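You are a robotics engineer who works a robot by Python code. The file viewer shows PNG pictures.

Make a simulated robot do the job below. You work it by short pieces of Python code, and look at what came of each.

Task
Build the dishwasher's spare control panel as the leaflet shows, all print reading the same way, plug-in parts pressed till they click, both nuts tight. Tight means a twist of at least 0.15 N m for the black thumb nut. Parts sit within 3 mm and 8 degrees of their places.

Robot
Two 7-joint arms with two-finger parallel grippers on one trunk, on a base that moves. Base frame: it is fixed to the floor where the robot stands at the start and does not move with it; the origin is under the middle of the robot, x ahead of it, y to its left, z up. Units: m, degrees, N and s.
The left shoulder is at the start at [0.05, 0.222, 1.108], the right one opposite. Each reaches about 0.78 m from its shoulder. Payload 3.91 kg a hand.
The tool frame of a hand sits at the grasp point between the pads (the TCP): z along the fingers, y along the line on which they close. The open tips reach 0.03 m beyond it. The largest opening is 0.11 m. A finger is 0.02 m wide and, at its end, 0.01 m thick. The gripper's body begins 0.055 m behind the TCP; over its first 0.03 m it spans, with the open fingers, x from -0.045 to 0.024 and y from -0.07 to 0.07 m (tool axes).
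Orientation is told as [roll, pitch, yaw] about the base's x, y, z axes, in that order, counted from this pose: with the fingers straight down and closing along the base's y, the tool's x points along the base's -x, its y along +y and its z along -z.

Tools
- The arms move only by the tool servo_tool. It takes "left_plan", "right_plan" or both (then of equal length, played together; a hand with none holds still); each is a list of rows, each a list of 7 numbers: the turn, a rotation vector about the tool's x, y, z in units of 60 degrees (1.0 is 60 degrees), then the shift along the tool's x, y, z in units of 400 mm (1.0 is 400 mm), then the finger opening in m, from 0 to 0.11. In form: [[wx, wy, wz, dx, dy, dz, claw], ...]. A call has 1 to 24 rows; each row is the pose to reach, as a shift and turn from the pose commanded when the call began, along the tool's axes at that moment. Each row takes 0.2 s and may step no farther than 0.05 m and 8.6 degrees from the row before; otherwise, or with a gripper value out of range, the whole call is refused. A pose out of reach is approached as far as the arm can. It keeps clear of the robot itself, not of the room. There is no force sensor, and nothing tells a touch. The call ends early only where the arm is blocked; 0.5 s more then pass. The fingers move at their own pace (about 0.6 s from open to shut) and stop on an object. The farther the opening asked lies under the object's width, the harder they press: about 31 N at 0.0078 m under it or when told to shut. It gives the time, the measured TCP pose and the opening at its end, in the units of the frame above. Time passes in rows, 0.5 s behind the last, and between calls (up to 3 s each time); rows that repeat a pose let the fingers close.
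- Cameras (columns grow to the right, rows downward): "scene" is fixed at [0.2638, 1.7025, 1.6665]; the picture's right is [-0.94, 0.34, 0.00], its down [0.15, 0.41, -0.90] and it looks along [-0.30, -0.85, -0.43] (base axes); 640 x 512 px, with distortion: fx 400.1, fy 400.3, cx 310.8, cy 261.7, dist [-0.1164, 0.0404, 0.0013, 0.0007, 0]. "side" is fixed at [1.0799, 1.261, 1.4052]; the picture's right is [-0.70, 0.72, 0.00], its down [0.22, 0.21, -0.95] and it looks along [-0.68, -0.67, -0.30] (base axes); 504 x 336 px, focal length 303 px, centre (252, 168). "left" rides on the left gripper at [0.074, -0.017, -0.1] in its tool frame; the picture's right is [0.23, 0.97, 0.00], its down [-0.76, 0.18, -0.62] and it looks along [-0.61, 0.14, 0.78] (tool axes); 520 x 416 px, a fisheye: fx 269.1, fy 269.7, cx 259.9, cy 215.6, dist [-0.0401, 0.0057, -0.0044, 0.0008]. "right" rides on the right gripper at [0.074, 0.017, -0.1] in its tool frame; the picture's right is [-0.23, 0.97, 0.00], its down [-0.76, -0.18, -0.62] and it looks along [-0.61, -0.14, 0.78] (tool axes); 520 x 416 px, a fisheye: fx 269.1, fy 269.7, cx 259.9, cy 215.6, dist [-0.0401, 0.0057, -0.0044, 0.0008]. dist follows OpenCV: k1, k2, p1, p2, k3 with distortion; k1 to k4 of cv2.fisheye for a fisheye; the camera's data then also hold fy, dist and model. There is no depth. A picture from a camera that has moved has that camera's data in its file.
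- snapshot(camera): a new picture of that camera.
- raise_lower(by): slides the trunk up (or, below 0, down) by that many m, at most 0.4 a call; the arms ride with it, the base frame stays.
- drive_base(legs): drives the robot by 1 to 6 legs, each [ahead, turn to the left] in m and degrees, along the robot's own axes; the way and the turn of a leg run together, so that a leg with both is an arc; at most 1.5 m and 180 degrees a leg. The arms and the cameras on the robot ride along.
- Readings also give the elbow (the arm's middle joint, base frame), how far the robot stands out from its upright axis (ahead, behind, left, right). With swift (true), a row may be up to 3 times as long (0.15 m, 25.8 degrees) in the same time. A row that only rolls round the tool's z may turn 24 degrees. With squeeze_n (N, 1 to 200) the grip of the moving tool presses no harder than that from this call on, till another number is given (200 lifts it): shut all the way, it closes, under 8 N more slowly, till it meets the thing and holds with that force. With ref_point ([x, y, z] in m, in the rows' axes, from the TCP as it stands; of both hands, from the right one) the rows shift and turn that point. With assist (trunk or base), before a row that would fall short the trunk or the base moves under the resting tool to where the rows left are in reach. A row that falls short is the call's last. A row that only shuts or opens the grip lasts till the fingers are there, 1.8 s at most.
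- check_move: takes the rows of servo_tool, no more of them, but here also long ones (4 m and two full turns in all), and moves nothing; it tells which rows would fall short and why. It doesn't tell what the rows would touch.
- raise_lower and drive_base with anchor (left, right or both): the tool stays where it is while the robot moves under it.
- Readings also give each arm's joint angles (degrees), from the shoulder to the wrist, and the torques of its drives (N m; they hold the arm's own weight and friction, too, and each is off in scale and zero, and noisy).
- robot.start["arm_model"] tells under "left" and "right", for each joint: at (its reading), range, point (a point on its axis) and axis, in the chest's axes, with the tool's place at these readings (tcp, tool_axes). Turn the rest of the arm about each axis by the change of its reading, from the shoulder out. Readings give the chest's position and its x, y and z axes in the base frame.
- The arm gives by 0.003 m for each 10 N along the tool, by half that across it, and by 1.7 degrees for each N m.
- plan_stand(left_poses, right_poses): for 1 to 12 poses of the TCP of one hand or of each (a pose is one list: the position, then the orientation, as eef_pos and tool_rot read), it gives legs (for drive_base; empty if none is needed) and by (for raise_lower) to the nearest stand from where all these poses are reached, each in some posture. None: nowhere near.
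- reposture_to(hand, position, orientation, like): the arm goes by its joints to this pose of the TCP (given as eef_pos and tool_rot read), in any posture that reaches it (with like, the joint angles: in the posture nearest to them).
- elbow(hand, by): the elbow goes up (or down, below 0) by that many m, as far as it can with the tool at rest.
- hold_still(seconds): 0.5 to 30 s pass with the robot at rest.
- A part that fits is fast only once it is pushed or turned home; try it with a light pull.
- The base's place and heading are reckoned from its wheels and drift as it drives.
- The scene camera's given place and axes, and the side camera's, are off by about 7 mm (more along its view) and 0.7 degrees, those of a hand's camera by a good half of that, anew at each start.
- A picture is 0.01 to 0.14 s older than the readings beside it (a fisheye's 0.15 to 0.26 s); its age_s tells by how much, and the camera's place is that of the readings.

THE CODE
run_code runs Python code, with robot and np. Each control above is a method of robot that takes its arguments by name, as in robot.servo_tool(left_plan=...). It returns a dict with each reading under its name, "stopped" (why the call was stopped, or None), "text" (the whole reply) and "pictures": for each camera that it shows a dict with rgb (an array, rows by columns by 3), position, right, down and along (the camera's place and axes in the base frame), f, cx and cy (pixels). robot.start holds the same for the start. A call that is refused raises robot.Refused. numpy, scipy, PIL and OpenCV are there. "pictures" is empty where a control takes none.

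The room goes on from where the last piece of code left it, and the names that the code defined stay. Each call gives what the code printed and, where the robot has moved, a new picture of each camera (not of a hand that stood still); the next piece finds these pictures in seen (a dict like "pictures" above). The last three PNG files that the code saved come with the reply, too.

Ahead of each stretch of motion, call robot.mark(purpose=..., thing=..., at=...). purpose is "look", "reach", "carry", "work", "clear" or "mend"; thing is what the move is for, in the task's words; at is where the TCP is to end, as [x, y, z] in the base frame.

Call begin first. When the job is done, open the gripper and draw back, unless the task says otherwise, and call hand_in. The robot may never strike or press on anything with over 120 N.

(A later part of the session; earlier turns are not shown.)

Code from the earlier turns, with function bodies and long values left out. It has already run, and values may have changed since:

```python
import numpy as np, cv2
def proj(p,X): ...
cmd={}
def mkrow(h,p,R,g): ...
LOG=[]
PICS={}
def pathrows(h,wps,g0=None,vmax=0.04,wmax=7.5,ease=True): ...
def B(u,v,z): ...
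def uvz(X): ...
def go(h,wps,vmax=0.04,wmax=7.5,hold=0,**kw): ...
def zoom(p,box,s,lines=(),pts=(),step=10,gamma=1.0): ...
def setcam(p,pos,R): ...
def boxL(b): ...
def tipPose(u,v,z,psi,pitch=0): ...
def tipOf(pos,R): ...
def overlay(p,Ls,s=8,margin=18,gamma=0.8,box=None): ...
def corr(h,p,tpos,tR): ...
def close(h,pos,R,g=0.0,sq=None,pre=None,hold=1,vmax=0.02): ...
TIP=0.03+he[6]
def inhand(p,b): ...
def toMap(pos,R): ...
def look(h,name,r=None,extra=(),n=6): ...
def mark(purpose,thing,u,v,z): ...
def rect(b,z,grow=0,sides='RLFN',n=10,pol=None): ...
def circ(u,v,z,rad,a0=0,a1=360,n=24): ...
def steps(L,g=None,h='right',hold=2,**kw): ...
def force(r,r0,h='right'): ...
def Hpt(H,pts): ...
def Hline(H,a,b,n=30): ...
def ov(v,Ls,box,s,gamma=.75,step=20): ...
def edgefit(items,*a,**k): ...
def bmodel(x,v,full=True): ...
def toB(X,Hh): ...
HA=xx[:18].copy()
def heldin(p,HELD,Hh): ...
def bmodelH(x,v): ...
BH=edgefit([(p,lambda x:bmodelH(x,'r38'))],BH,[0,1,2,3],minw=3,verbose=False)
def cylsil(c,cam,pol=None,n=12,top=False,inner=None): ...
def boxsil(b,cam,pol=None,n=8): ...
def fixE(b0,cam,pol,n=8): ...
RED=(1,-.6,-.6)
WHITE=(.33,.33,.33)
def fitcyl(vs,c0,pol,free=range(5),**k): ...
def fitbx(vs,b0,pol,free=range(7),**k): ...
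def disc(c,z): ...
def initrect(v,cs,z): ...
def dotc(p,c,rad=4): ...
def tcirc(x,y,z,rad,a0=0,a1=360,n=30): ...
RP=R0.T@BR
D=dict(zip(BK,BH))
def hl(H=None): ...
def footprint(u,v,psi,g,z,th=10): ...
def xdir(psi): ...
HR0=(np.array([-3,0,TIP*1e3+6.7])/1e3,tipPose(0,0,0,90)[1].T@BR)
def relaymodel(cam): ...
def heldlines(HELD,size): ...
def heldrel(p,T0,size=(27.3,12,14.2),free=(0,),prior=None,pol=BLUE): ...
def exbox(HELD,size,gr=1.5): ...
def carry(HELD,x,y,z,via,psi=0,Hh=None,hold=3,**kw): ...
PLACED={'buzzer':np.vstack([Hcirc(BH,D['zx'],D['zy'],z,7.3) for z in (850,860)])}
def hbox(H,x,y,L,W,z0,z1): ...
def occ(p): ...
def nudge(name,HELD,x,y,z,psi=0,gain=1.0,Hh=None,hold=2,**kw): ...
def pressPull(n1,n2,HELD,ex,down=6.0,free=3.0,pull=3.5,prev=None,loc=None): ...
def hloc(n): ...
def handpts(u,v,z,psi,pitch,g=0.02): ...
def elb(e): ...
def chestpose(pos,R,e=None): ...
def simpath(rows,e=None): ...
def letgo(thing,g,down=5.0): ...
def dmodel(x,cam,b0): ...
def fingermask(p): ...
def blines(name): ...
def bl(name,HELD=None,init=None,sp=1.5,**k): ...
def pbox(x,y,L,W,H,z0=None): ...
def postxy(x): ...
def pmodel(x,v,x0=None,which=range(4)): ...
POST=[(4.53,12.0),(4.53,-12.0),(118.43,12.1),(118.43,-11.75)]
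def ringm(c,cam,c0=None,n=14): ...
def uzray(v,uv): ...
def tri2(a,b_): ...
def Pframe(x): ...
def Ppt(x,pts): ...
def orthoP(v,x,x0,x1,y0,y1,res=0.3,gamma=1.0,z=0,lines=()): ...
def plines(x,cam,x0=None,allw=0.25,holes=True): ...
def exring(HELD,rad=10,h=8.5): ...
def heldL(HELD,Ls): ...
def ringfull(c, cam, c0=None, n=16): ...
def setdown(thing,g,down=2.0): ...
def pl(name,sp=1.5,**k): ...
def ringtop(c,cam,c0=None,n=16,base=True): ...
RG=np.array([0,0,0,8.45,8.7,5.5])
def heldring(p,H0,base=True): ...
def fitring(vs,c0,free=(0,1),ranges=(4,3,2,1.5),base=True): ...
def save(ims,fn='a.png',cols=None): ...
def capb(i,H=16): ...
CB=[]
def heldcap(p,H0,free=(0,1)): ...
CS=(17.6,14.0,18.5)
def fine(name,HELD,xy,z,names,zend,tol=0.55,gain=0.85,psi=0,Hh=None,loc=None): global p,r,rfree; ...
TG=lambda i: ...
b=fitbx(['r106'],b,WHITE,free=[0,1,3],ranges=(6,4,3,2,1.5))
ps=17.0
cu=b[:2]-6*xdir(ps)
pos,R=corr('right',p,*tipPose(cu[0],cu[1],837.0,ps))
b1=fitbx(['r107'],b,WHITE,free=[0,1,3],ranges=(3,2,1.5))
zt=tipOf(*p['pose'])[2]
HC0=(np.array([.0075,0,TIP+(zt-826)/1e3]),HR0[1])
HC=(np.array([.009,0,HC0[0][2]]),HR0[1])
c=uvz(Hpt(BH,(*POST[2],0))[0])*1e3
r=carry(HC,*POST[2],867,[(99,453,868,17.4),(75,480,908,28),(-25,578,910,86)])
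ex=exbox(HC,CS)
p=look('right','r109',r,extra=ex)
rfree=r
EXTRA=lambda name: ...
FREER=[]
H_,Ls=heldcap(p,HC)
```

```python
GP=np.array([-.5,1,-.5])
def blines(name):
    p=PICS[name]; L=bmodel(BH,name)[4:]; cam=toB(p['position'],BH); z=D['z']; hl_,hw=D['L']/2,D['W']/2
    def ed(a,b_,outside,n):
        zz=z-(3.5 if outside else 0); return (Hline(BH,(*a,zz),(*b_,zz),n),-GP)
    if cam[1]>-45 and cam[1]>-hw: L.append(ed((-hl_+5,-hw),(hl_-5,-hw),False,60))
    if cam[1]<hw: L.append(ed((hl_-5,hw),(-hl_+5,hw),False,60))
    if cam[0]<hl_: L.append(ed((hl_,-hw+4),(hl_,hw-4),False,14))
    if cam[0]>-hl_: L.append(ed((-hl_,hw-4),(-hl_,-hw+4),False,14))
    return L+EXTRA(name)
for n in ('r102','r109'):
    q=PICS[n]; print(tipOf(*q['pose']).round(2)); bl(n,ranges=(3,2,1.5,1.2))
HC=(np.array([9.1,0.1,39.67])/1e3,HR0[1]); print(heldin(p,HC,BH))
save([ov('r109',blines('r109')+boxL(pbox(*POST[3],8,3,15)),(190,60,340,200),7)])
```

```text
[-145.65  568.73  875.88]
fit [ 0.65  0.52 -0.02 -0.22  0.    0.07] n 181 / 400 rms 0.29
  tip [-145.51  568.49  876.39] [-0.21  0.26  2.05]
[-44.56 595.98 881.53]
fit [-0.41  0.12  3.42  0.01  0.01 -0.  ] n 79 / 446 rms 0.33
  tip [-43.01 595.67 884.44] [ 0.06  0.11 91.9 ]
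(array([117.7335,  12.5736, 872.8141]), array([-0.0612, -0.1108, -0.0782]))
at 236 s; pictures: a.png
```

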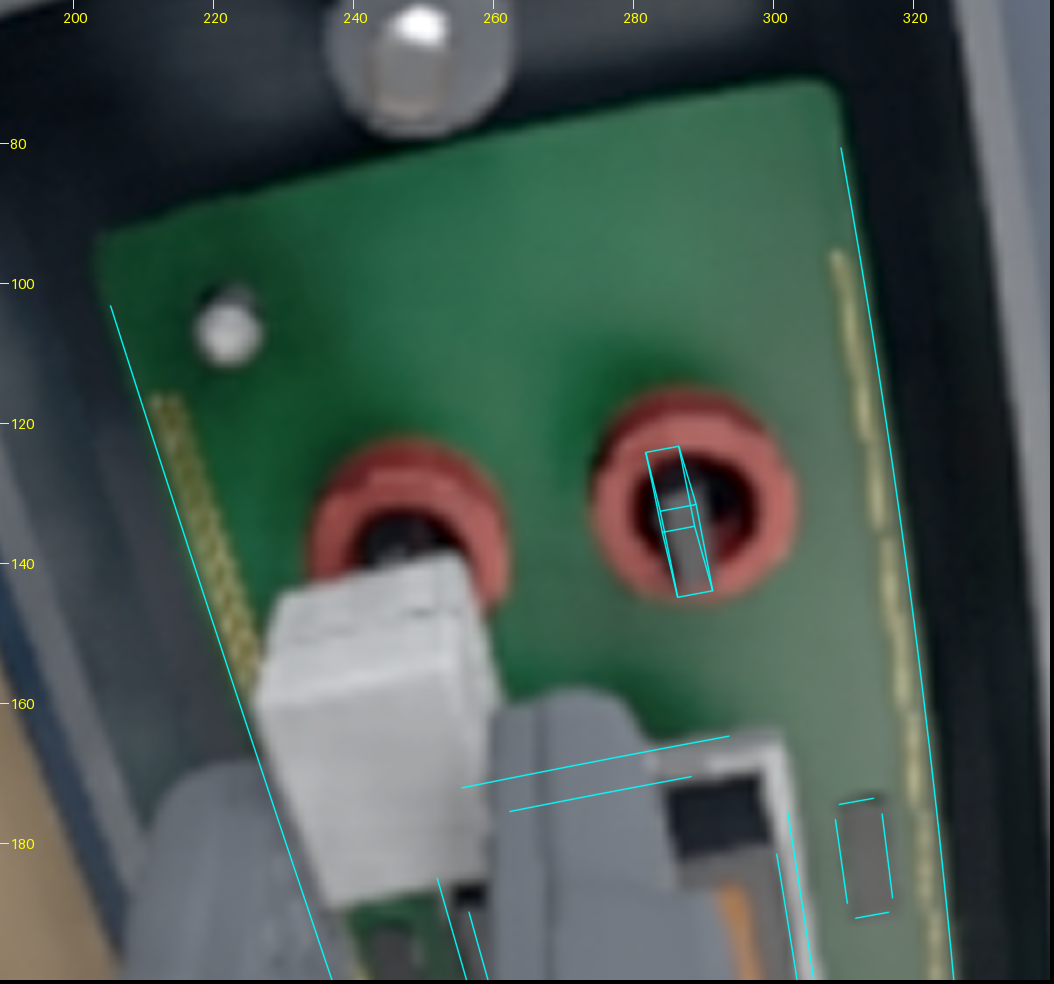

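```python
HAb=HA.copy(); HAb[0]-=0.7; HAb[1]+=0.5
def posttop(i):
    bb=pbox(*POST[i],8.0,3.0,15); return rect(bb,D['z']+15,sides='RL',n=4,pol=-np.array([0,.7,.7]))+rect(bb,D['z']+15,sides='FN',n=6,pol=-np.array([0,.7,.7]))
def blines(name):
    p=PICS[name]; L=bmodel(BH,name); cam=toB(p['position'],BH)
    if cam[1]<-45: L=L[1:]
    return L+hl(HAb)+[l for i in TOPS for l in posttop(i)]
TOPS=[3]
setcam(p,*p['read']); bl('r109',HC,ranges=(3,2,1.5,1.2))
save([ov('r109',blines('r109'),(230,100,330,180),10,gamma=.6)])
```

```text
fit [0.82 1.17 0.34 0.04 0.03 0.13] n 70 / 528 rms 0.23
  tip [-44.42 596.45 881.36] [ 0.09  0.1  92.04]
  held [116.34  13.43 869.73] [-0.09 -0.1   0.06]
at 236 s; pictures: a.png
```

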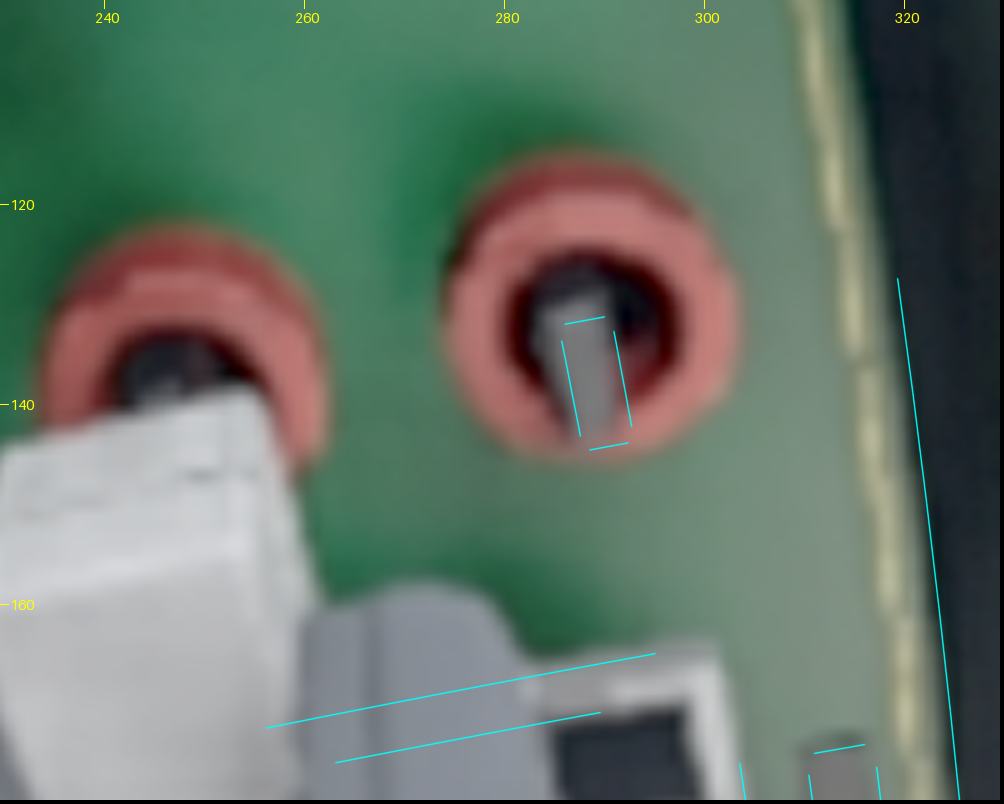

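```python
TOPS=[]
def bypost(name,i):
    q=PICS[name]
    def m(x):
        bb=pbox(POST[i][0]+x[0],POST[i][1]+x[1],8.0+x[2],3.0,15); return rect(bb,D['z']+15,sides='R',n=4,pol=-np.array([0,.7,.7]))+rect(bb,D['z']+15,sides='FN',n=8,pol=-np.array([0,.7,.7]))
    x=edgefit([(q,m)],np.zeros(3),[0,1],ranges=(2.5,2,1.5,1.2),minw=1)
    setcam(q,q['pose'][0]-(Hpt(BH,(x[0],x[1],0))[0]-Hpt(BH,(0,0,0))[0])*0.8,q['pose'][1])
def loc3(n,H):
    bl(n,None,ranges=(4,3,2,1.5,1.2)); bypost(n,3); print('  held',*[a.round(2) for a in heldin(PICS[n],H,BH)])
loc3('r109',HC)
ok=fine('r109',HC,POST[2],863.2,('r110','r111'),854,tol=0.6,gain=0.75,loc=loc3)
if not ok: save([ov('r110',posttop(3)+boxL(pbox(*POST[2],8,3,15)),(220,110,330,190),8,gamma=.6)])
```

```text
fit [0.84 1.16 0.38 0.03 0.02 0.13] n 68 / 508 rms 0.23
  tip [-44.42 596.47 881.4 ] [ 0.08  0.1  92.03]
fit [0. 0. 0.] n 0 / 20 rms nan
  held [116.35  13.44 869.77] [-0.08 -0.1   0.05]
right t 237.4 err uvz [-1.1  1.1  1.8] w 0.0139 q [81.9, 27.9, -106.3, 94.5, 80.9, -70.9, -4.1] tq [13.36, -0.56, 5.09, -0.26, -0.02, -0.03, 0.03]
r110 read tip [-41.81 595.02 874.4 ] [-0.02  0.16 91.96] cmd tip [-40.56 594.13 872.1 ] w 0.0139
fit [ 0.44 -0.18  0.45  0.01  0.01  0.02] n 63 / 508 rms 0.24
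  tip [-41.8  595.48 874.85] [-0.01  0.15 91.98]
fit [0. 0. 0.] n 0 / 20 rms nan
  held [118.94  12.38 863.23] [ 0.01 -0.15  0.  ]
left to go [-0.5096 -0.2772]
right t 238.9 err uvz [1.  0.8 3.7] w 0.0139 q [81.0, 27.6, -106.6, 93.8, 80.0, -70.2, -4.1] tq [11.72, -0.35, 3.79, -0.09, -0.02, 0.21, 0.01]
r111 read tip [-40.96 594.46 866.77] [-0.07  0.18 91.88] cmd tip [-40.86 593.97 862.87] w 0.0139
fit [ 1.    0.48 -0.29 -0.03  0.01  0.02] n 70 / 508 rms 0.24
  tip [-41.74 595.23 866.48] [-0.07  0.2  91.9 ]
fit [0. 0. 0.] n 0 / 20 rms nan
  held [119.    12.12 854.87] [ 0.07 -0.2  -0.08]
force [-0.8  0.1 -4.8]
at 239 s; pictures: scene, right, side, a.png
```

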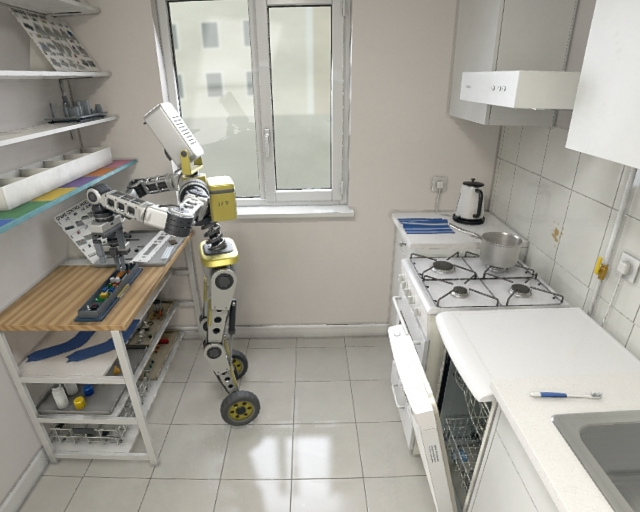

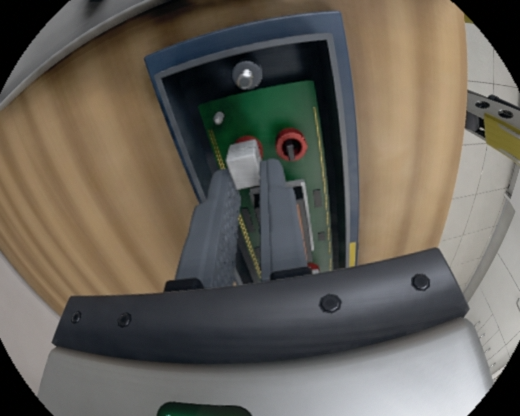

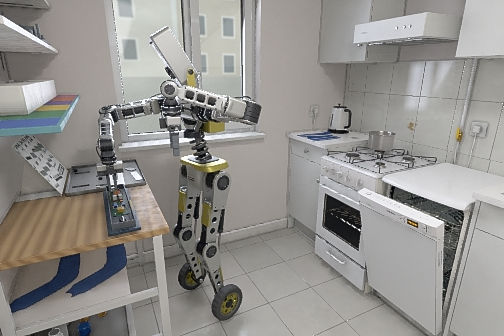

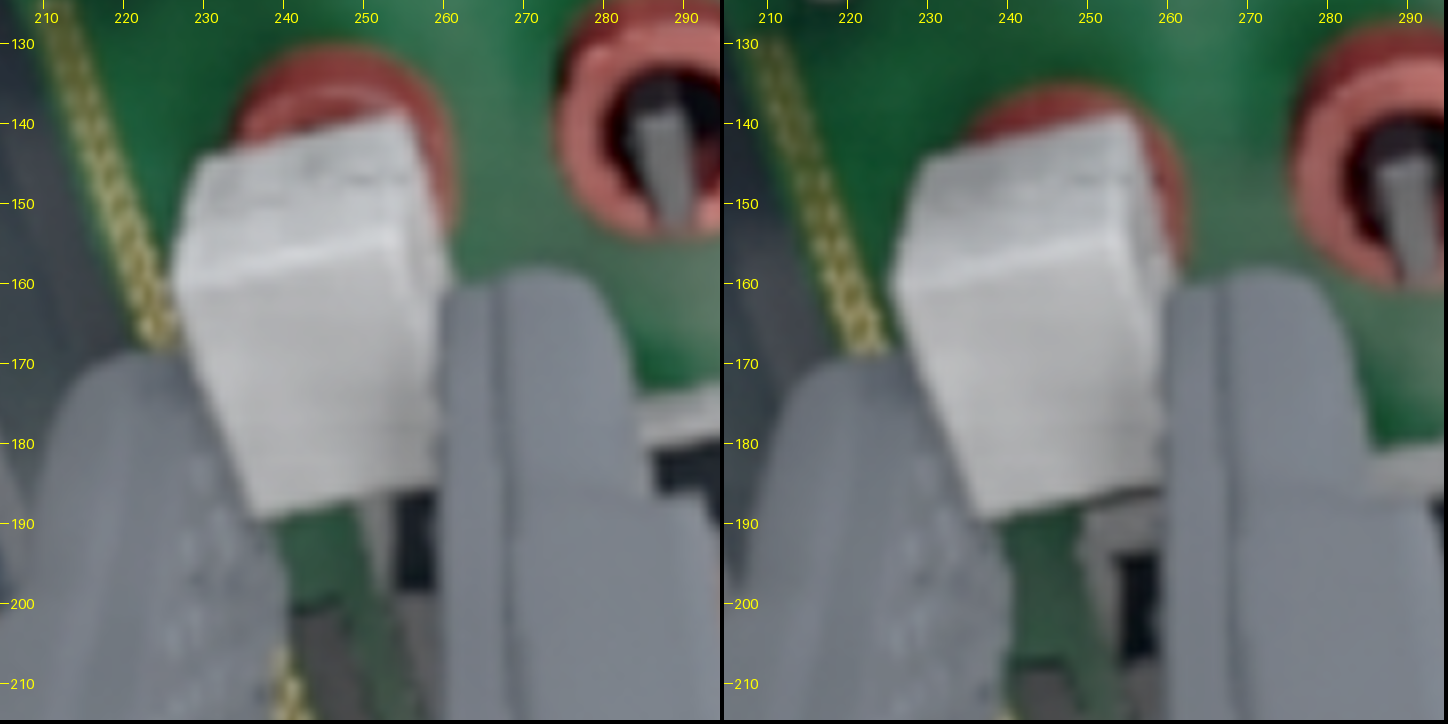

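```python
def presslet(thing,g,down=3.0,up=5.0):
    t0=tipOf(*cmd['right'])
    if down>0: steps([(0,0,-down)],hold=1)
    mark('clear',thing,t0[0],t0[1],t0[2]+30)
    steps([(0,0,up)],hold=0); steps([(0,0,0)],g=g,hold=1,squeeze_n=200)
    return tipOf(*cmd['right'])
mark('work','white button cap',c[0]-9,c[1],866)
t0=presslet('white button cap',0.02,down=3,up=4.5)
PLACED['cap2']=hbox(BH,*POST[2],19,15.5,854,874.5)
b=np.r_[CB[2][:3],CB[2][3]+180,CS]
mark('reach','white button cap',b[0],b[1],837)
wps=[(*tipPose(t0[0],t0[1],886,92),.02),(*tipPose(t0[0]+15,t0[1]+3,903,92),.022),(*tipPose(b[0]-25,b[1]-3,900,95),.024),(*tipPose(b[0],b[1],878,b[3]),.024),(*tipPose(b[0],b[1],860,b[3]),.024)]
r=go('right',wps,hold=3)
p=look('right','r112',r); pl('r112')
b=fitbx(['r112'],b,WHITE,free=[0,1,3],ranges=(4,3,2,1.5))
save([p['rgb'],overlay('r112',boxL(b),s=7,margin=20)])
```

```text
right t 239.4 err uvz [1.1 0.7 6.7] w 0.0139 q [80.9, 27.7, -106.6, 93.8, 80.0, -70.1, -4.2] tq [10.26, 0.58, 3.01, -0.36, -0.2, 0.18, -0.02]
right t 239.9 err uvz [1.1 0.7 2.3] w 0.0139 q [81.0, 27.7, -106.5, 93.9, 80.1, -70.3, -4.2] tq [13.31, 0.54, 4.91, 0.25, 0.0, 0.08, -0.05]
right t 240.7 err uvz [1.1 0.5 2.3] w 0.0201 q [80.9, 28.0, -106.4, 94.1, 80.0, -70.0, -4.2] tq [14.06, -0.41, 4.98, 0.01, -0.04, -0.02, 0.02]
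right t 242.6 err uvz [-0.8 -0.   1.4] w 0.0238 q [83.0, 51.4, -110.7, 105.3, 78.2, -66.1, -19.5] tq [12.1, 0.23, 4.84, 0.38, -0.07, -0.06, 0.0]
r112 read tip [ 94.87 612.39 861.93] [ 0.01  0.04 95.19] cmd tip [ 95.72 611.72 860.  ] w 0.0238
fit [-0.58 -0.88 -0.2  -0.   -0.   -0.01] n 39 / 327 rms 0.19
  tip [ 95.9  612.14 861.73] [ 0.    0.04 95.18]
fit [ 94.75 611.5  826.    97.6   17.6   14.    18.5 ] n 37 / 48 rms 0.22
at 243 s; pictures: scene, right, side, a.png
```

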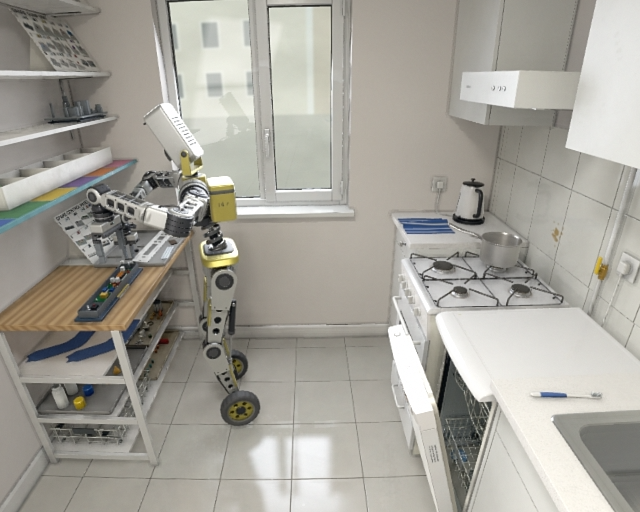

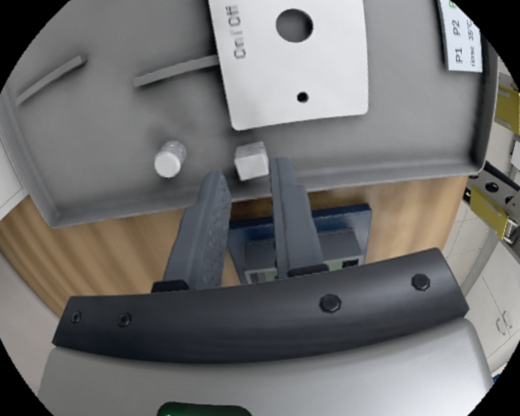

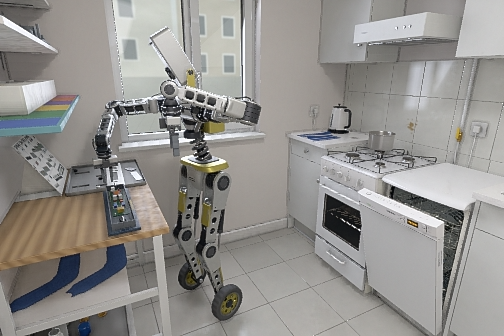

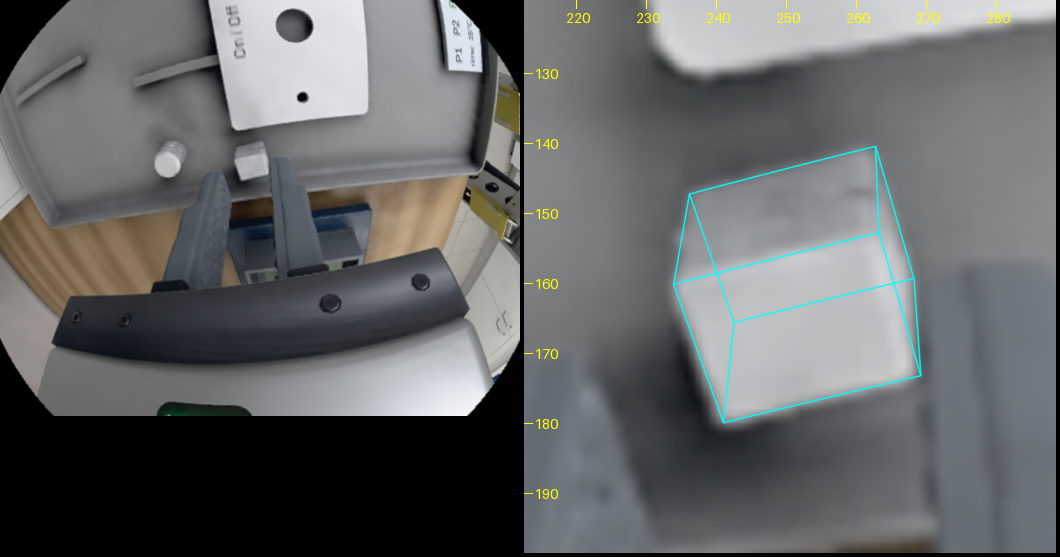

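```python
pos,R=corr('right',p,*tipPose(b[0],b[1],836.8,b[3]))
r=close('right',pos,R,g=0.0,pre=0.0235,hold=2,vmax=0.012)
p=look('right','r113',r); pl('r113')
zt=tipOf(*p['pose'])[2]
assert 0.016<p['w']<0.0185
print('by tray',(inhand(p,b)[0]*1e3).round(2))
HC,Ls=heldcap(p,(np.array([inhand(p,b)[0][0],0,TIP+(zt-826)/1e3]),RP)); im0=zoom(p,(215,140,285,215),7,heldlines(HC,CS))
HC=(HC[0]*[1,0,1],HC[1])
c=uvz(Hpt(BH,(*POST[3],0))[0])*1e3
mark('carry','white button cap',c[0],c[1],866)
r=carry(HC,*POST[3],867,[(b[0],b[1],872,b[3]),(75,603,910,75),(-15,575,912,8)])
ex=exbox(HC,CS)
p=look('right','r114',r,extra=ex); rfree=r; bl('r114',HC,ranges=(5,4,3,2,1.5,1.2))
H_,Ls=heldcap(p,HC)
save([im0,zoom(p,(215,125,285,215),7,heldlines(H_,CS)+[proj(p,L) for L in boxL(pbox(*POST[3],8,3,15))],gamma=.7),ov('r114',blines('r114'),(100,60,520,260),2)])
```

```text
right t 244.7 err uvz [-0.4  1.3  1. ] w 0.0169 q [79.8, 49.5, -111.4, 102.3, 76.2, -63.4, -21.4] tq [11.82, 1.3, 4.54, 0.29, -0.02, 0.0, 0.0]
r113 read tip [ 93.49 612.6  836.5 ] [ 0.14  0.12 97.34] cmd tip [ 94.57 611.08 835.07] w 0.0169
fit [-1.08 -1.44 -0.27 -0.01  0.01 -0.  ] n 53 / 319 rms 0.13
  tip [ 95.23 612.08 836.23] [ 0.15  0.13 97.34]
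by tray [-0.57  0.48 38.25]
fit [-0.86 -1.38  0.    0.    0.    0.  ] n 36 / 60 rms 0.21
in hand [ 0.81  0.86 38.25]
right t 248.6 err uvz [-3.   1.1  1. ] w 0.0169 q [80.9, 30.5, -104.1, 100.9, 78.5, -73.2, 89.4] tq [13.61, 0.6, 5.17, 0.42, 0.0, 0.01, -0.05]
r114 read tip [-35.   573.49 879.04] [0.05 0.2  2.25] cmd tip [-32.38 572.38 877.23] w 0.0169
fit [ 0.83 -0.06 -0.32 -0.   -0.    0.06] n 238 / 478 rms 0.26
  tip [-35.24 574.29 878.72] [0.05 0.2  2.31]
  held [115.64  -9.78 868.49] [-0.2   0.05  0.33]
fit [-0.41  0.03  0.    0.    0.    0.  ] n 25 / 60 rms 0.17
in hand [ 0.78  0.41 38.25]
at 249 s; pictures: scene, right, side, a.png
```

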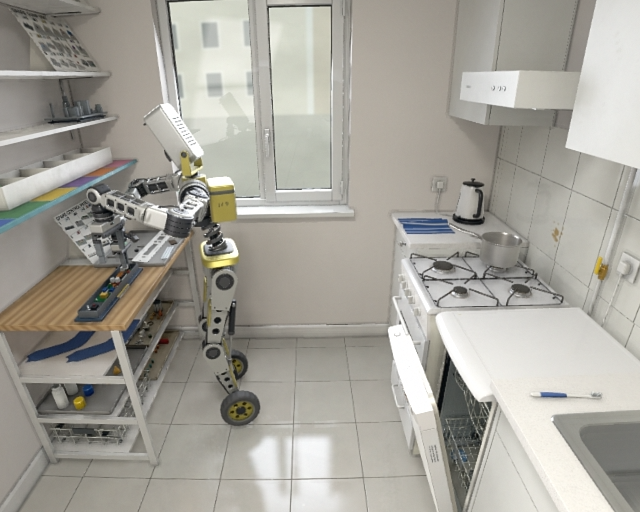

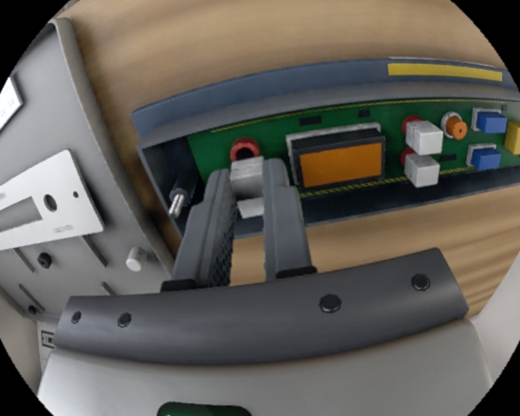

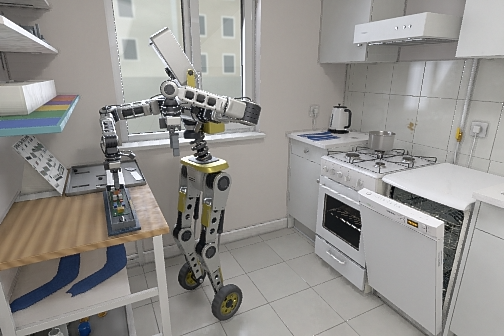

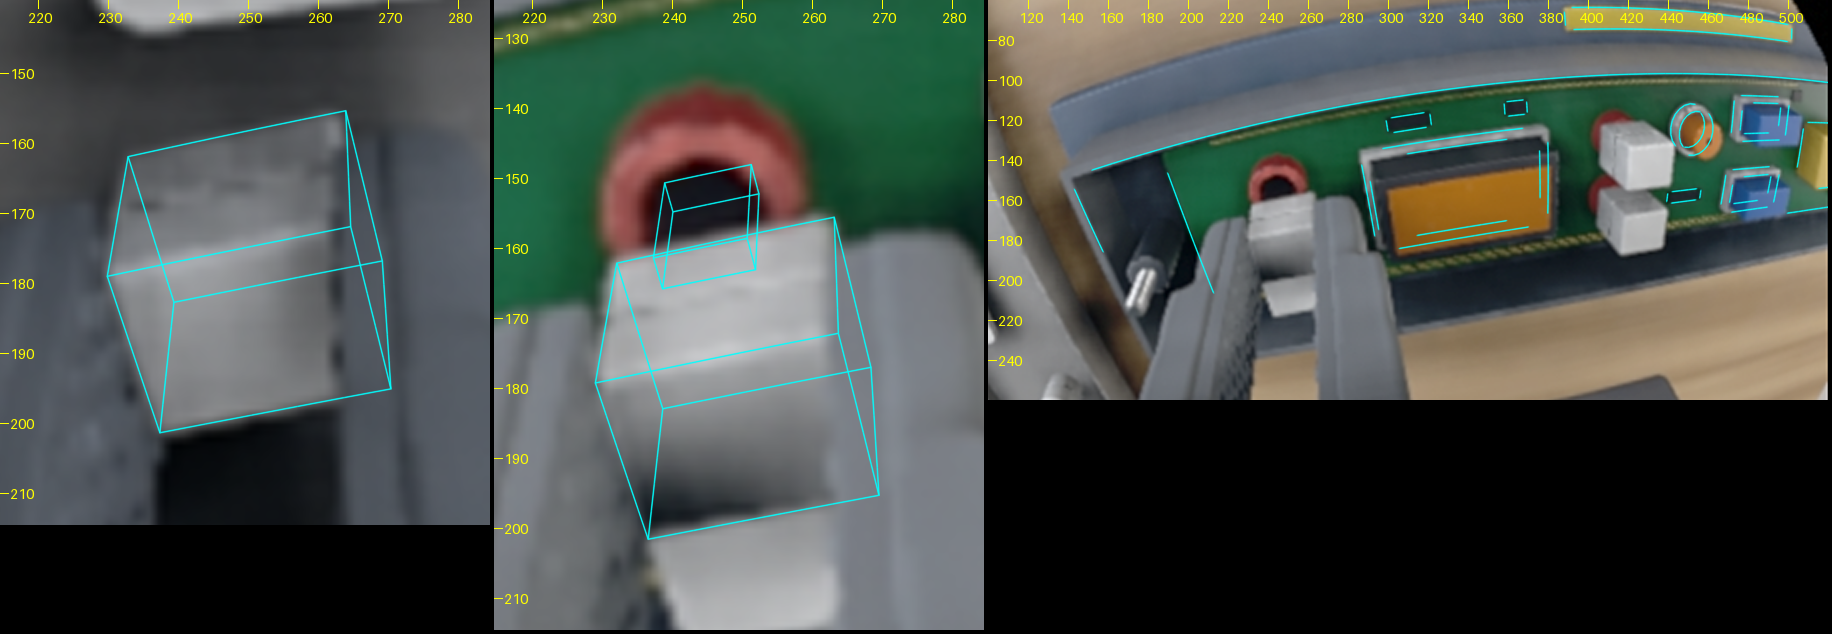

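```python
HC=(np.array([0.8,0.15,38.25])/1e3,RP)
def fine2(a,z,HELD,xy,names,zend,tol=0.65,Hh=None,loc=None):
    global r,p,rfree
    loc=loc or (lambda n,H:bl(n,H,ranges=(5,4,3,2,1.5,1.2))); Hh=BH if Hh is None else Hh
    o,_=heldin(p,HELD,Hh); dz=z-o[2]
    r=steps([(a[0]*.6,a[1]*.6,dz*.5),(*a,dz)],hold=2); rfree=r
    p=look('right',names[0],r,extra=ex); loc(names[0],HELD)
    o,_=heldin(p,HELD,Hh); e=np.array(xy)-o[:2]; print('left to go',e)
    if abs(e).max()<tol:
        a=tuple(e*0.6); dz=zend-o[2]
        r=steps([(*a,-0.4)]+[(*a,d_) for d_ in np.arange(-2,dz+1,-2.2)]+[(*a,dz)],hold=2)
        p=look('right',names[1],r,extra=ex); loc(names[1],HELD); print('force',force(r,rfree))
        save([zoom(n,(205,125,295,215),8,gamma=.7) for n in names]); return True
    return False
fine2((2.0,-2.4),863.3,HC,TG(3),('r115','r116'),854)
```

```text
right t 249.5 err uvz [-0.8 -0.6  2.3] w 0.0169 q [80.3, 30.8, -104.5, 101.6, 77.6, -72.8, 90.0] tq [12.98, 0.35, 4.97, 0.26, 0.04, 0.02, -0.04]
r115 read tip [-31.73 569.35 874.38] [0.02 0.21 2.26] cmd tip [-30.38 569.98 872.04] w 0.0169
fit [ 2.33  0.31 -0.14  0.02 -0.    0.09] n 229 / 478 rms 0.26
  tip [-32.83 571.43 874.24] [0.04 0.22 2.35]
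  held [117.8  -12.71 864.02] [-0.22  0.04  0.37]
left to go [0.8333 0.6608]
at 250 s; pictures: scene, right, side
```

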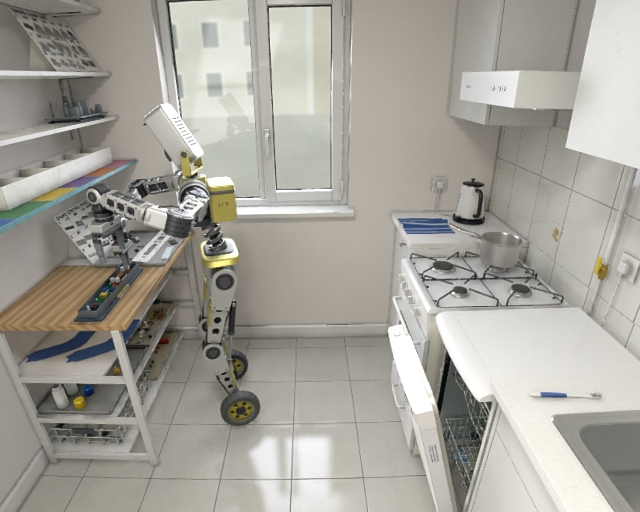

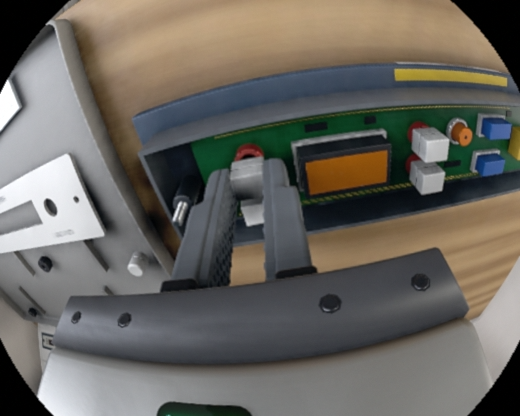

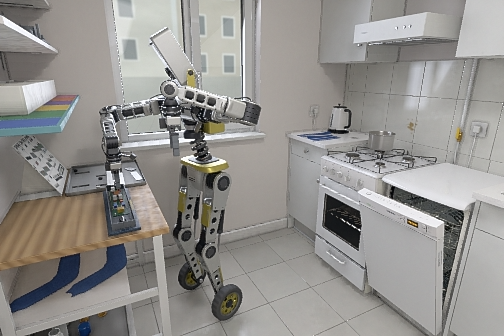

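```python
a=(0.7,0.7)
r=steps([(*a,-0.5),(*a,-1.6),(*a,-3),(*a,-5),(*a,-7.5)],hold=2)
p=look('right','r116',r,extra=ex); bl('r116',HC,ranges=(5,4,3,2,1.5,1.2)); print(force(r,rfree))
save([zoom(n,(205,125,295,215),8,gamma=.7) for n in ('r115','r116')])
```

```text
right t 251.0 err uvz [-1.2 -0.2  2.4] w 0.0169 q [79.5, 30.7, -104.7, 100.7, 77.0, -72.1, 89.5] tq [12.87, -0.03, 4.92, 0.46, -0.01, -0.04, 0.02]
r116 read tip [-31.03 570.79 867.  ] [0.05 0.19 2.26] cmd tip [-29.68 570.68 864.54] w 0.0169
fit [1.68 0.33 0.15 0.02 0.04 0.08] n 213 / 478 rms 0.25
  tip [-31.91 572.24 867.14] [0.06 0.24 2.34]
  held [118.73 -11.94 856.92] [-0.24  0.06  0.36]
[-0.  -0.2 -0.1]
at 251 s; pictures: scene, right, side, a.png
```

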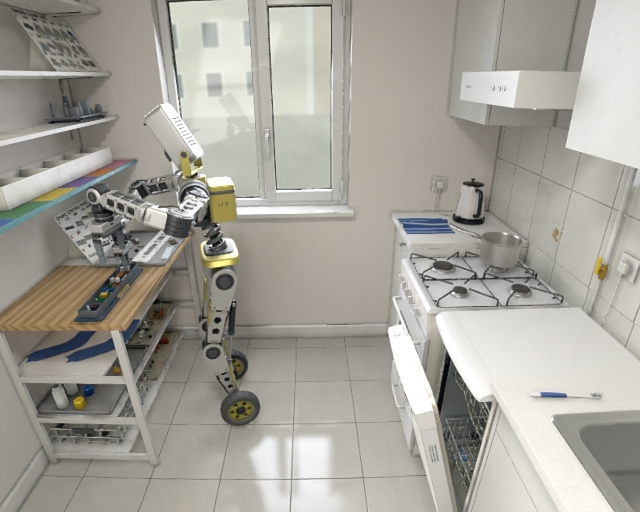

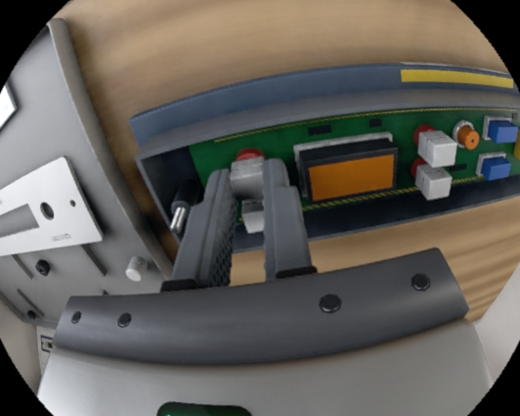

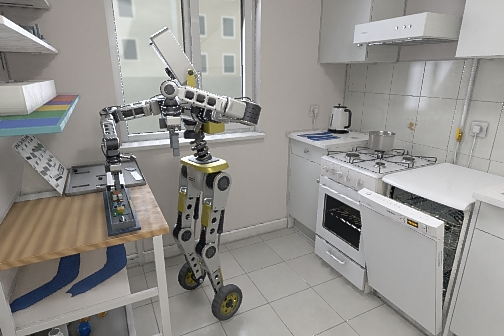

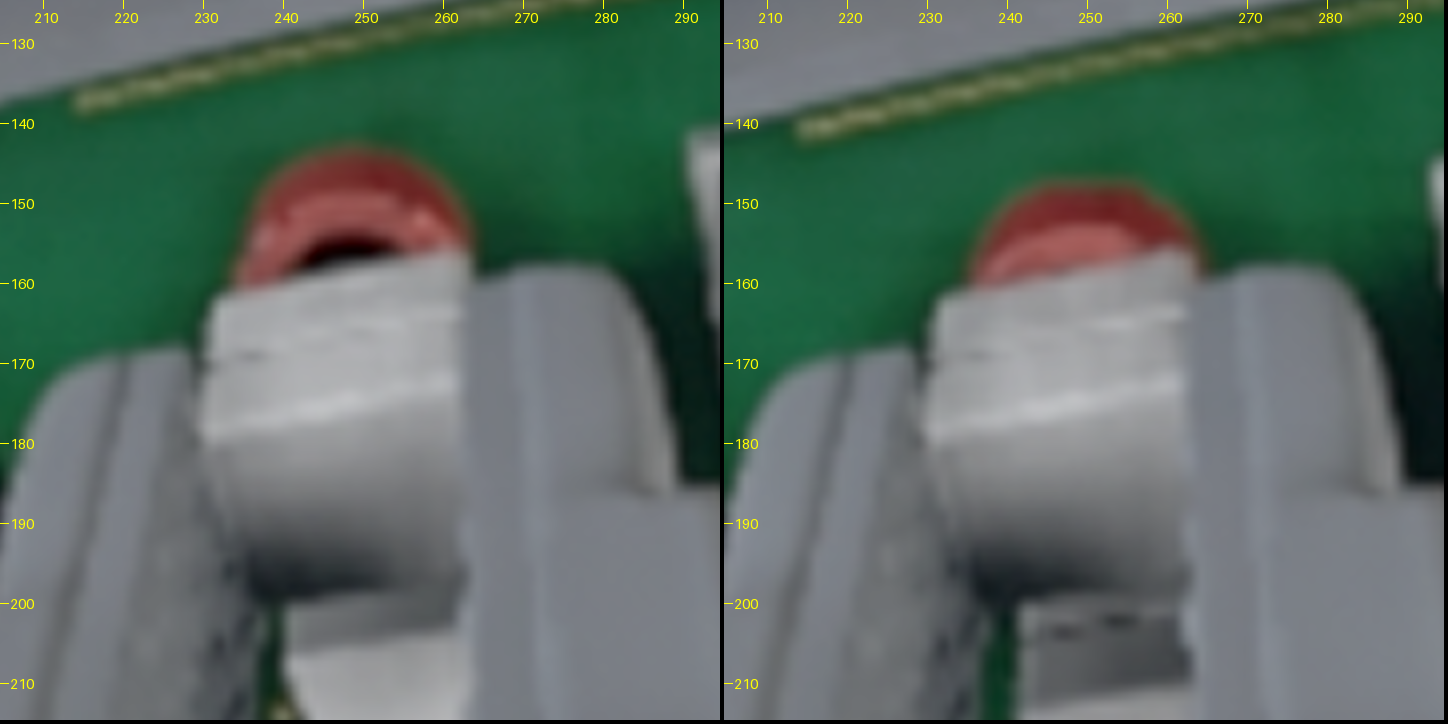

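```python
mark('work','white button cap',c[0],c[1],866)
r=steps([(0,0,-3),(0,0,-7)],hold=2)
p=look('right','r117',r,extra=ex); bl('r117',HC,init='r116'); print(force(r,rfree))
def cylm(c,cam,pol,c0=None,n=12,side=True):
    c0=c if c0 is None else c0
    cc=uvz(cam)*1e3; a0=np.degrees(np.arctan2(cc[1]-c0[1],cc[0]-c0[0])); u,v,z0,rad,h=c[:5]; po=-np.array(pol)
    out=[(circ(u,v,z0+h,rad,a0+95,a0+265,n),po),(circ(u,v,z0,rad,a0-80,a0+80,n),po)]
    if side and np.hypot(cc[0]-c0[0],cc[1]-c0[1])/(cc[2]-c0[2])*c0[4]>4:
        for s,(za,zb) in((90,(z0+.15*h,z0+.85*h)),(-90,(z0+.85*h,z0+.15*h))):
            tt=np.radians(a0+s); out.append((np.array([B((u+rad*np.cos(tt))/1e3,(v+rad*np.sin(tt))/1e3,z/1e3) for z in np.linspace(za,zb,5)]),po))
    return out
def fitc(vs,c0,pol,free=(0,1,3,4),ranges=(4,3,2,1.5,1.2)):
    c0=np.array(c0,float); return edgefit([(PICS[v],lambda c,v=v:cylm(c,PICS[v]['position'],pol,c0)) for v in vs],c0,list(free),minw=2,ranges=ranges)
RC=fitc(['r88','r89','r99','r100','r112','r113','r78'],[105.5,663,826,8.2,20],WHITE)
ims=[overlay(v,cylm(RC,PICS[v]['position'],WHITE),s=7,margin=8) for v in ('r112','r89','r99')]
sw=uvz(Hpt(HA,(-166.5,0,0))[0])*1e3; print(sw)
for v in ('r41','r43','r90','r105'):
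    ims.append(overlay(v,[circ(sw[0],sw[1],z,3) for z in (853,861)],s=8,margin=20,gamma=.7))
save(ims,cols=4)
```

```text
right t 251.9 err uvz [-1.1  0.   8.2] w 0.0169 q [79.3, 30.6, -104.7, 100.5, 76.8, -72.1, 89.5] tq [9.18, -0.43, 2.25, -0.16, -0.24, 0.6, -0.02]
r117 read tip [-30.5  570.97 865.9 ] [-0.04  0.16  2.29] cmd tip [-29.68 570.68 857.54] w 0.0169
fit [1.29 1.13 0.31 0.07 0.01 0.03] n 177 / 478 rms 0.25
  tip [-32.03 571.79 866.21] [0.02 0.19 2.32]
  held [118.61 -12.38 855.98] [-0.19  0.02  0.34]
[ -3.2   0.9 -12.5]
fit [105.69 662.62 826.     8.17  17.77] n 151 / 228 rms 0.33
[-360.5347  571.5573    0.    ]
at 252 s; pictures: scene, side, a.png
```

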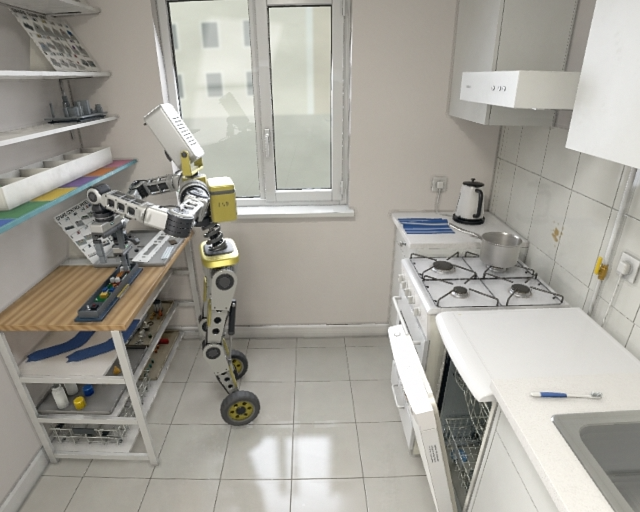

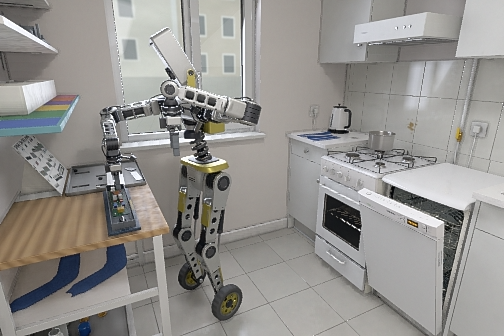

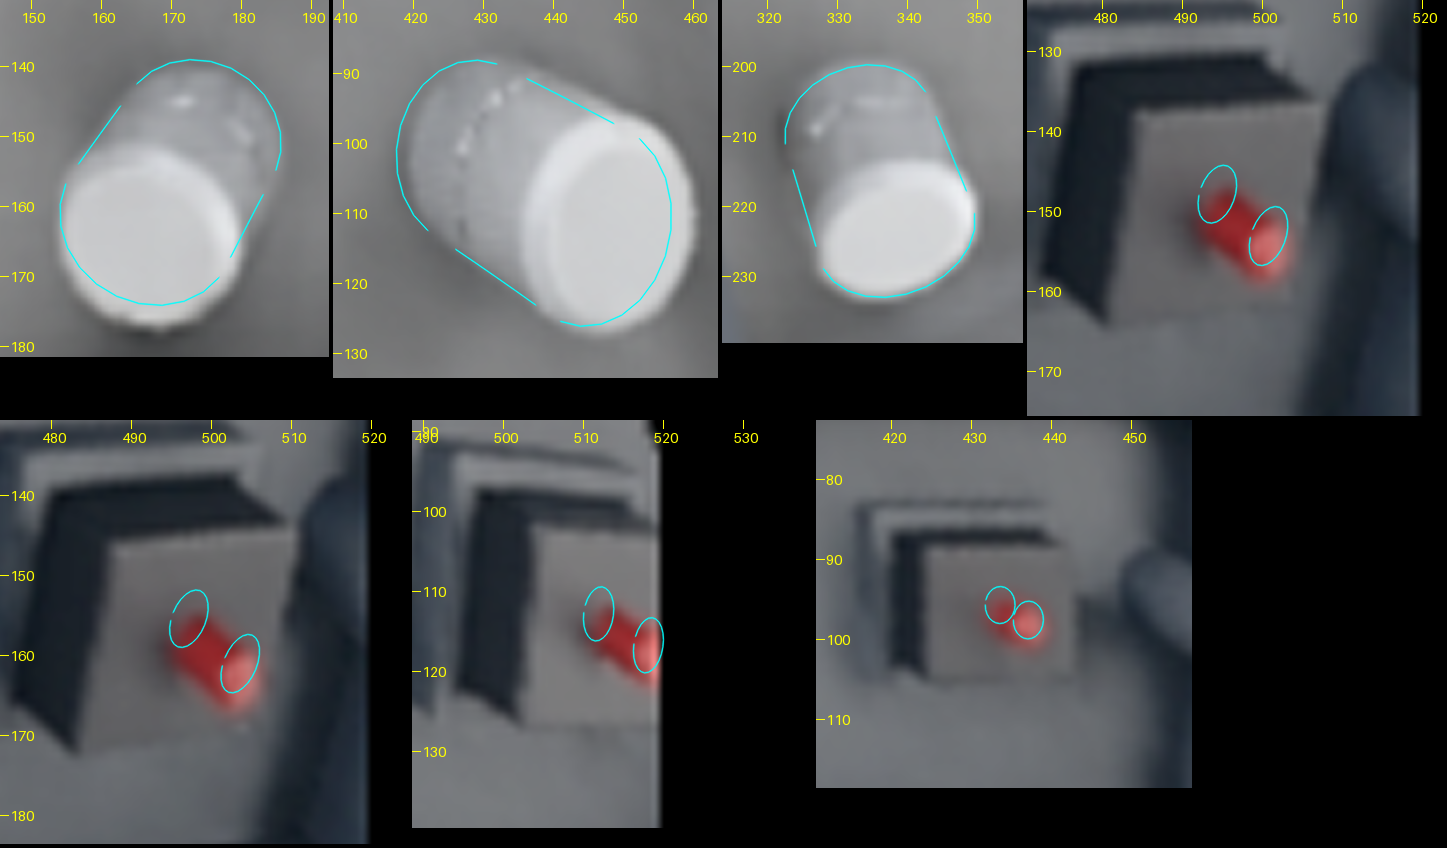

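```python
for ps,pt in ((62,-15),(62,-20),(62,-25),(75,-20),(90,-20),(90,-25),(45,-22)):
    wps=[(*tipPose(-30,572,905,2),.024),(*tipPose(105.7,662.6,900,ps,pt),.024),(*tipPose(105.7,662.6,838,ps,pt),.024),(*tipPose(105.7,662.6,900,ps,pt),.024),(*tipPose(-100,600,910,ps,pt),.024),(*tipPose(-360.5,573,900,ps,pt),.024),(*tipPose(-360.5,573,855,ps,pt),.024)]
    txt=robot.check_move(right_plan=[mkrow('right',*q_) for q_ in wps])['text']
    sim=simpath(pathrows('right',wps)); print(ps,pt,txt[:110],sim[-1][0].round(0),round(sim[-1][1],1),sim[-1][2].round(0),sim[-1][3].round(0))
print(elb(LOG[-1][1]),(uvz(toMap(LOG[-1][1]['left_elbow'],np.eye(3))[0])*1e3).round(0),tipOf(*cmd['left']))
```

```text
62 -15 right hand would fall short: row 6, 7 (row 6: joint 2 at its end (1 is at the shoulder); short by 0.022 m and  [ 68. -23. -90.  35.  67. -62.  18.] 27.6 [  -9.  461. 1132.] [-280.  538. 1069.]
62 -20 right hand would fall short: row 6, 7 (row 6: joint 2 at its end (1 is at the shoulder); short by 0.004 m and  [ 67. -23. -90.  35.  64. -58.  19.] 13.7 [  -8.  460. 1127.] [-280.  534. 1061.]
62 -25 every row is in reach [ 66. -23. -91.  35.  62. -53.  21.] 0.5 [  -8.  458. 1123.] [-279.  530. 1053.]
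75 -20 right hand would fall short: row 6, 7 (row 6: joint 2 at its end (1 is at the shoulder); short by 0.004 m and  [ 68. -23. -90.  32.  71. -56.   1.] 12.6 [  -9.  461. 1130.] [-275.  549. 1061.]
90 -20 right hand would fall short: row 6, 7 (row 6: joint 2 at its end (1 is at the shoulder); short by 0.007 m and  [ 69. -23. -90.  29.  80. -57. -21.] 16.2 [  -9.  462. 1133.] [-269.  566. 1062.]
90 -25 every row is in reach [ 68. -23. -90.  27.  83. -52. -24.] 3.9 [  -9.  461. 1129.] [-264.  571. 1053.]
45 -22 right hand would fall short: row 6, 7 (row 6: joint 2 at its end (1 is at the shoulder); short by 0.009 m and  [ 66. -23. -90.  39.  53. -61.  43.] 16.5 [  -8.  457. 1121.] [-284.  512. 1059.]
[ 245.  562. 1176.] [-519.  103. 1256.] [-471.3695  371.3396 1128.0787]
at 252 s; pictures: scene, side
```

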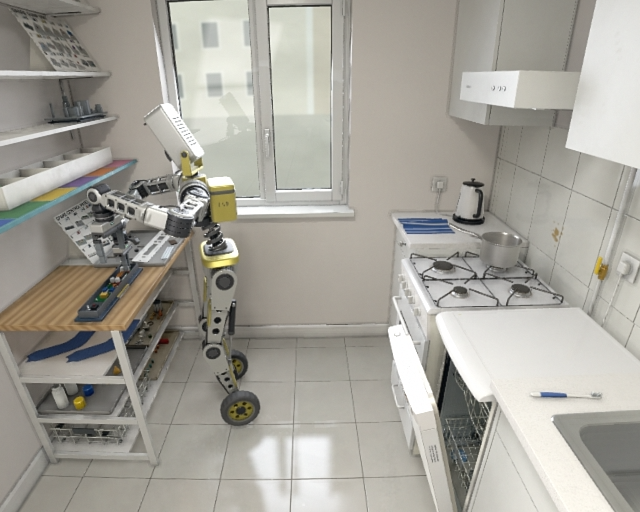

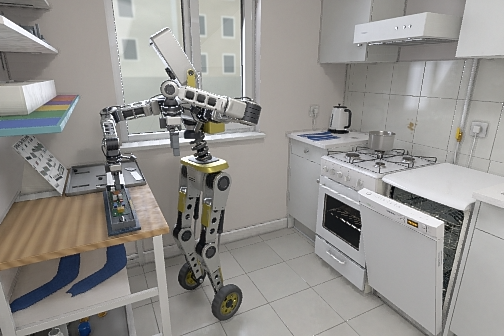

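```python
c0=np.array([105.3,662.8,826,8.3,19.5])
for v in ('r112','r113','r78','r88','r89','r99','r100'): print(v,end=' '); fitc([v],c0,WHITE,free=(0,1,3,4))
RC=fitc(['r112','r113','r78','r89'],c0,WHITE,ranges=(5,4,3,2,1.5,1.2))
def swmodel(x,cam,x0=None):
    # x: u,v,psi,ztop,L,W,rp,hp
    x0=x if x0 is None else x0
    return cylm(np.array([x[0],x[1],x[3],x[6],x[7]]),cam,RED,np.array([x0[0],x0[1],x0[3],x0[6],x0[7]]),n=8,side=True)
x0=np.array([-360.3,572.8,2,853,29,21,3,8])
vs=['r41','r42','r43','r44','r45','r80','r101','r102','r105']
SW=edgefit([(PICS[v],lambda x,v=v:swmodel(x,PICS[v]['position'],x0)) for v in vs],x0,[0,1,3,6,7],ranges=(3,2,1.5,1.2),minw=2)
save([overlay(v,cylm(RC,PICS[v]['position'],WHITE),s=7,margin=8) for v in ('r112','r89','r78')]+[overlay(v,swmodel(SW,PICS[v]['position']),s=8,margin=15,gamma=.7) for v in ('r41','r101','r105')],cols=3)
```

```text
r112 fit [104.6  662.54 826.     7.94  19.5 ] n 28 / 34 rms 0.21
r113 fit [105.67 663.29 826.     8.67  17.03] n 32 / 34 rms 0.23
r78 fit [108.27 665.5  826.    10.05  -3.06] n 24 / 24 rms 0.25
r88 fit [103.87 663.25 826.     8.61  17.63] n 32 / 34 rms 0.2
r89 fit [103.72 663.4  826.     8.72  17.31] n 33 / 34 rms 0.21
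r99 fit [106.39 662.25 826.     7.86  18.45] n 30 / 34 rms 0.25
r100 fit [106.14 662.81 826.     8.28  17.78] n 29 / 34 rms 0.22
fit [104.74 662.84 826.     8.08  19.25] n 90 / 126 rms 0.34
fit [-358.18  571.57    2.    856.64   29.     21.      2.3     7.09] n 209 / 234 rms 0.31
at 252 s; pictures: a.png
```

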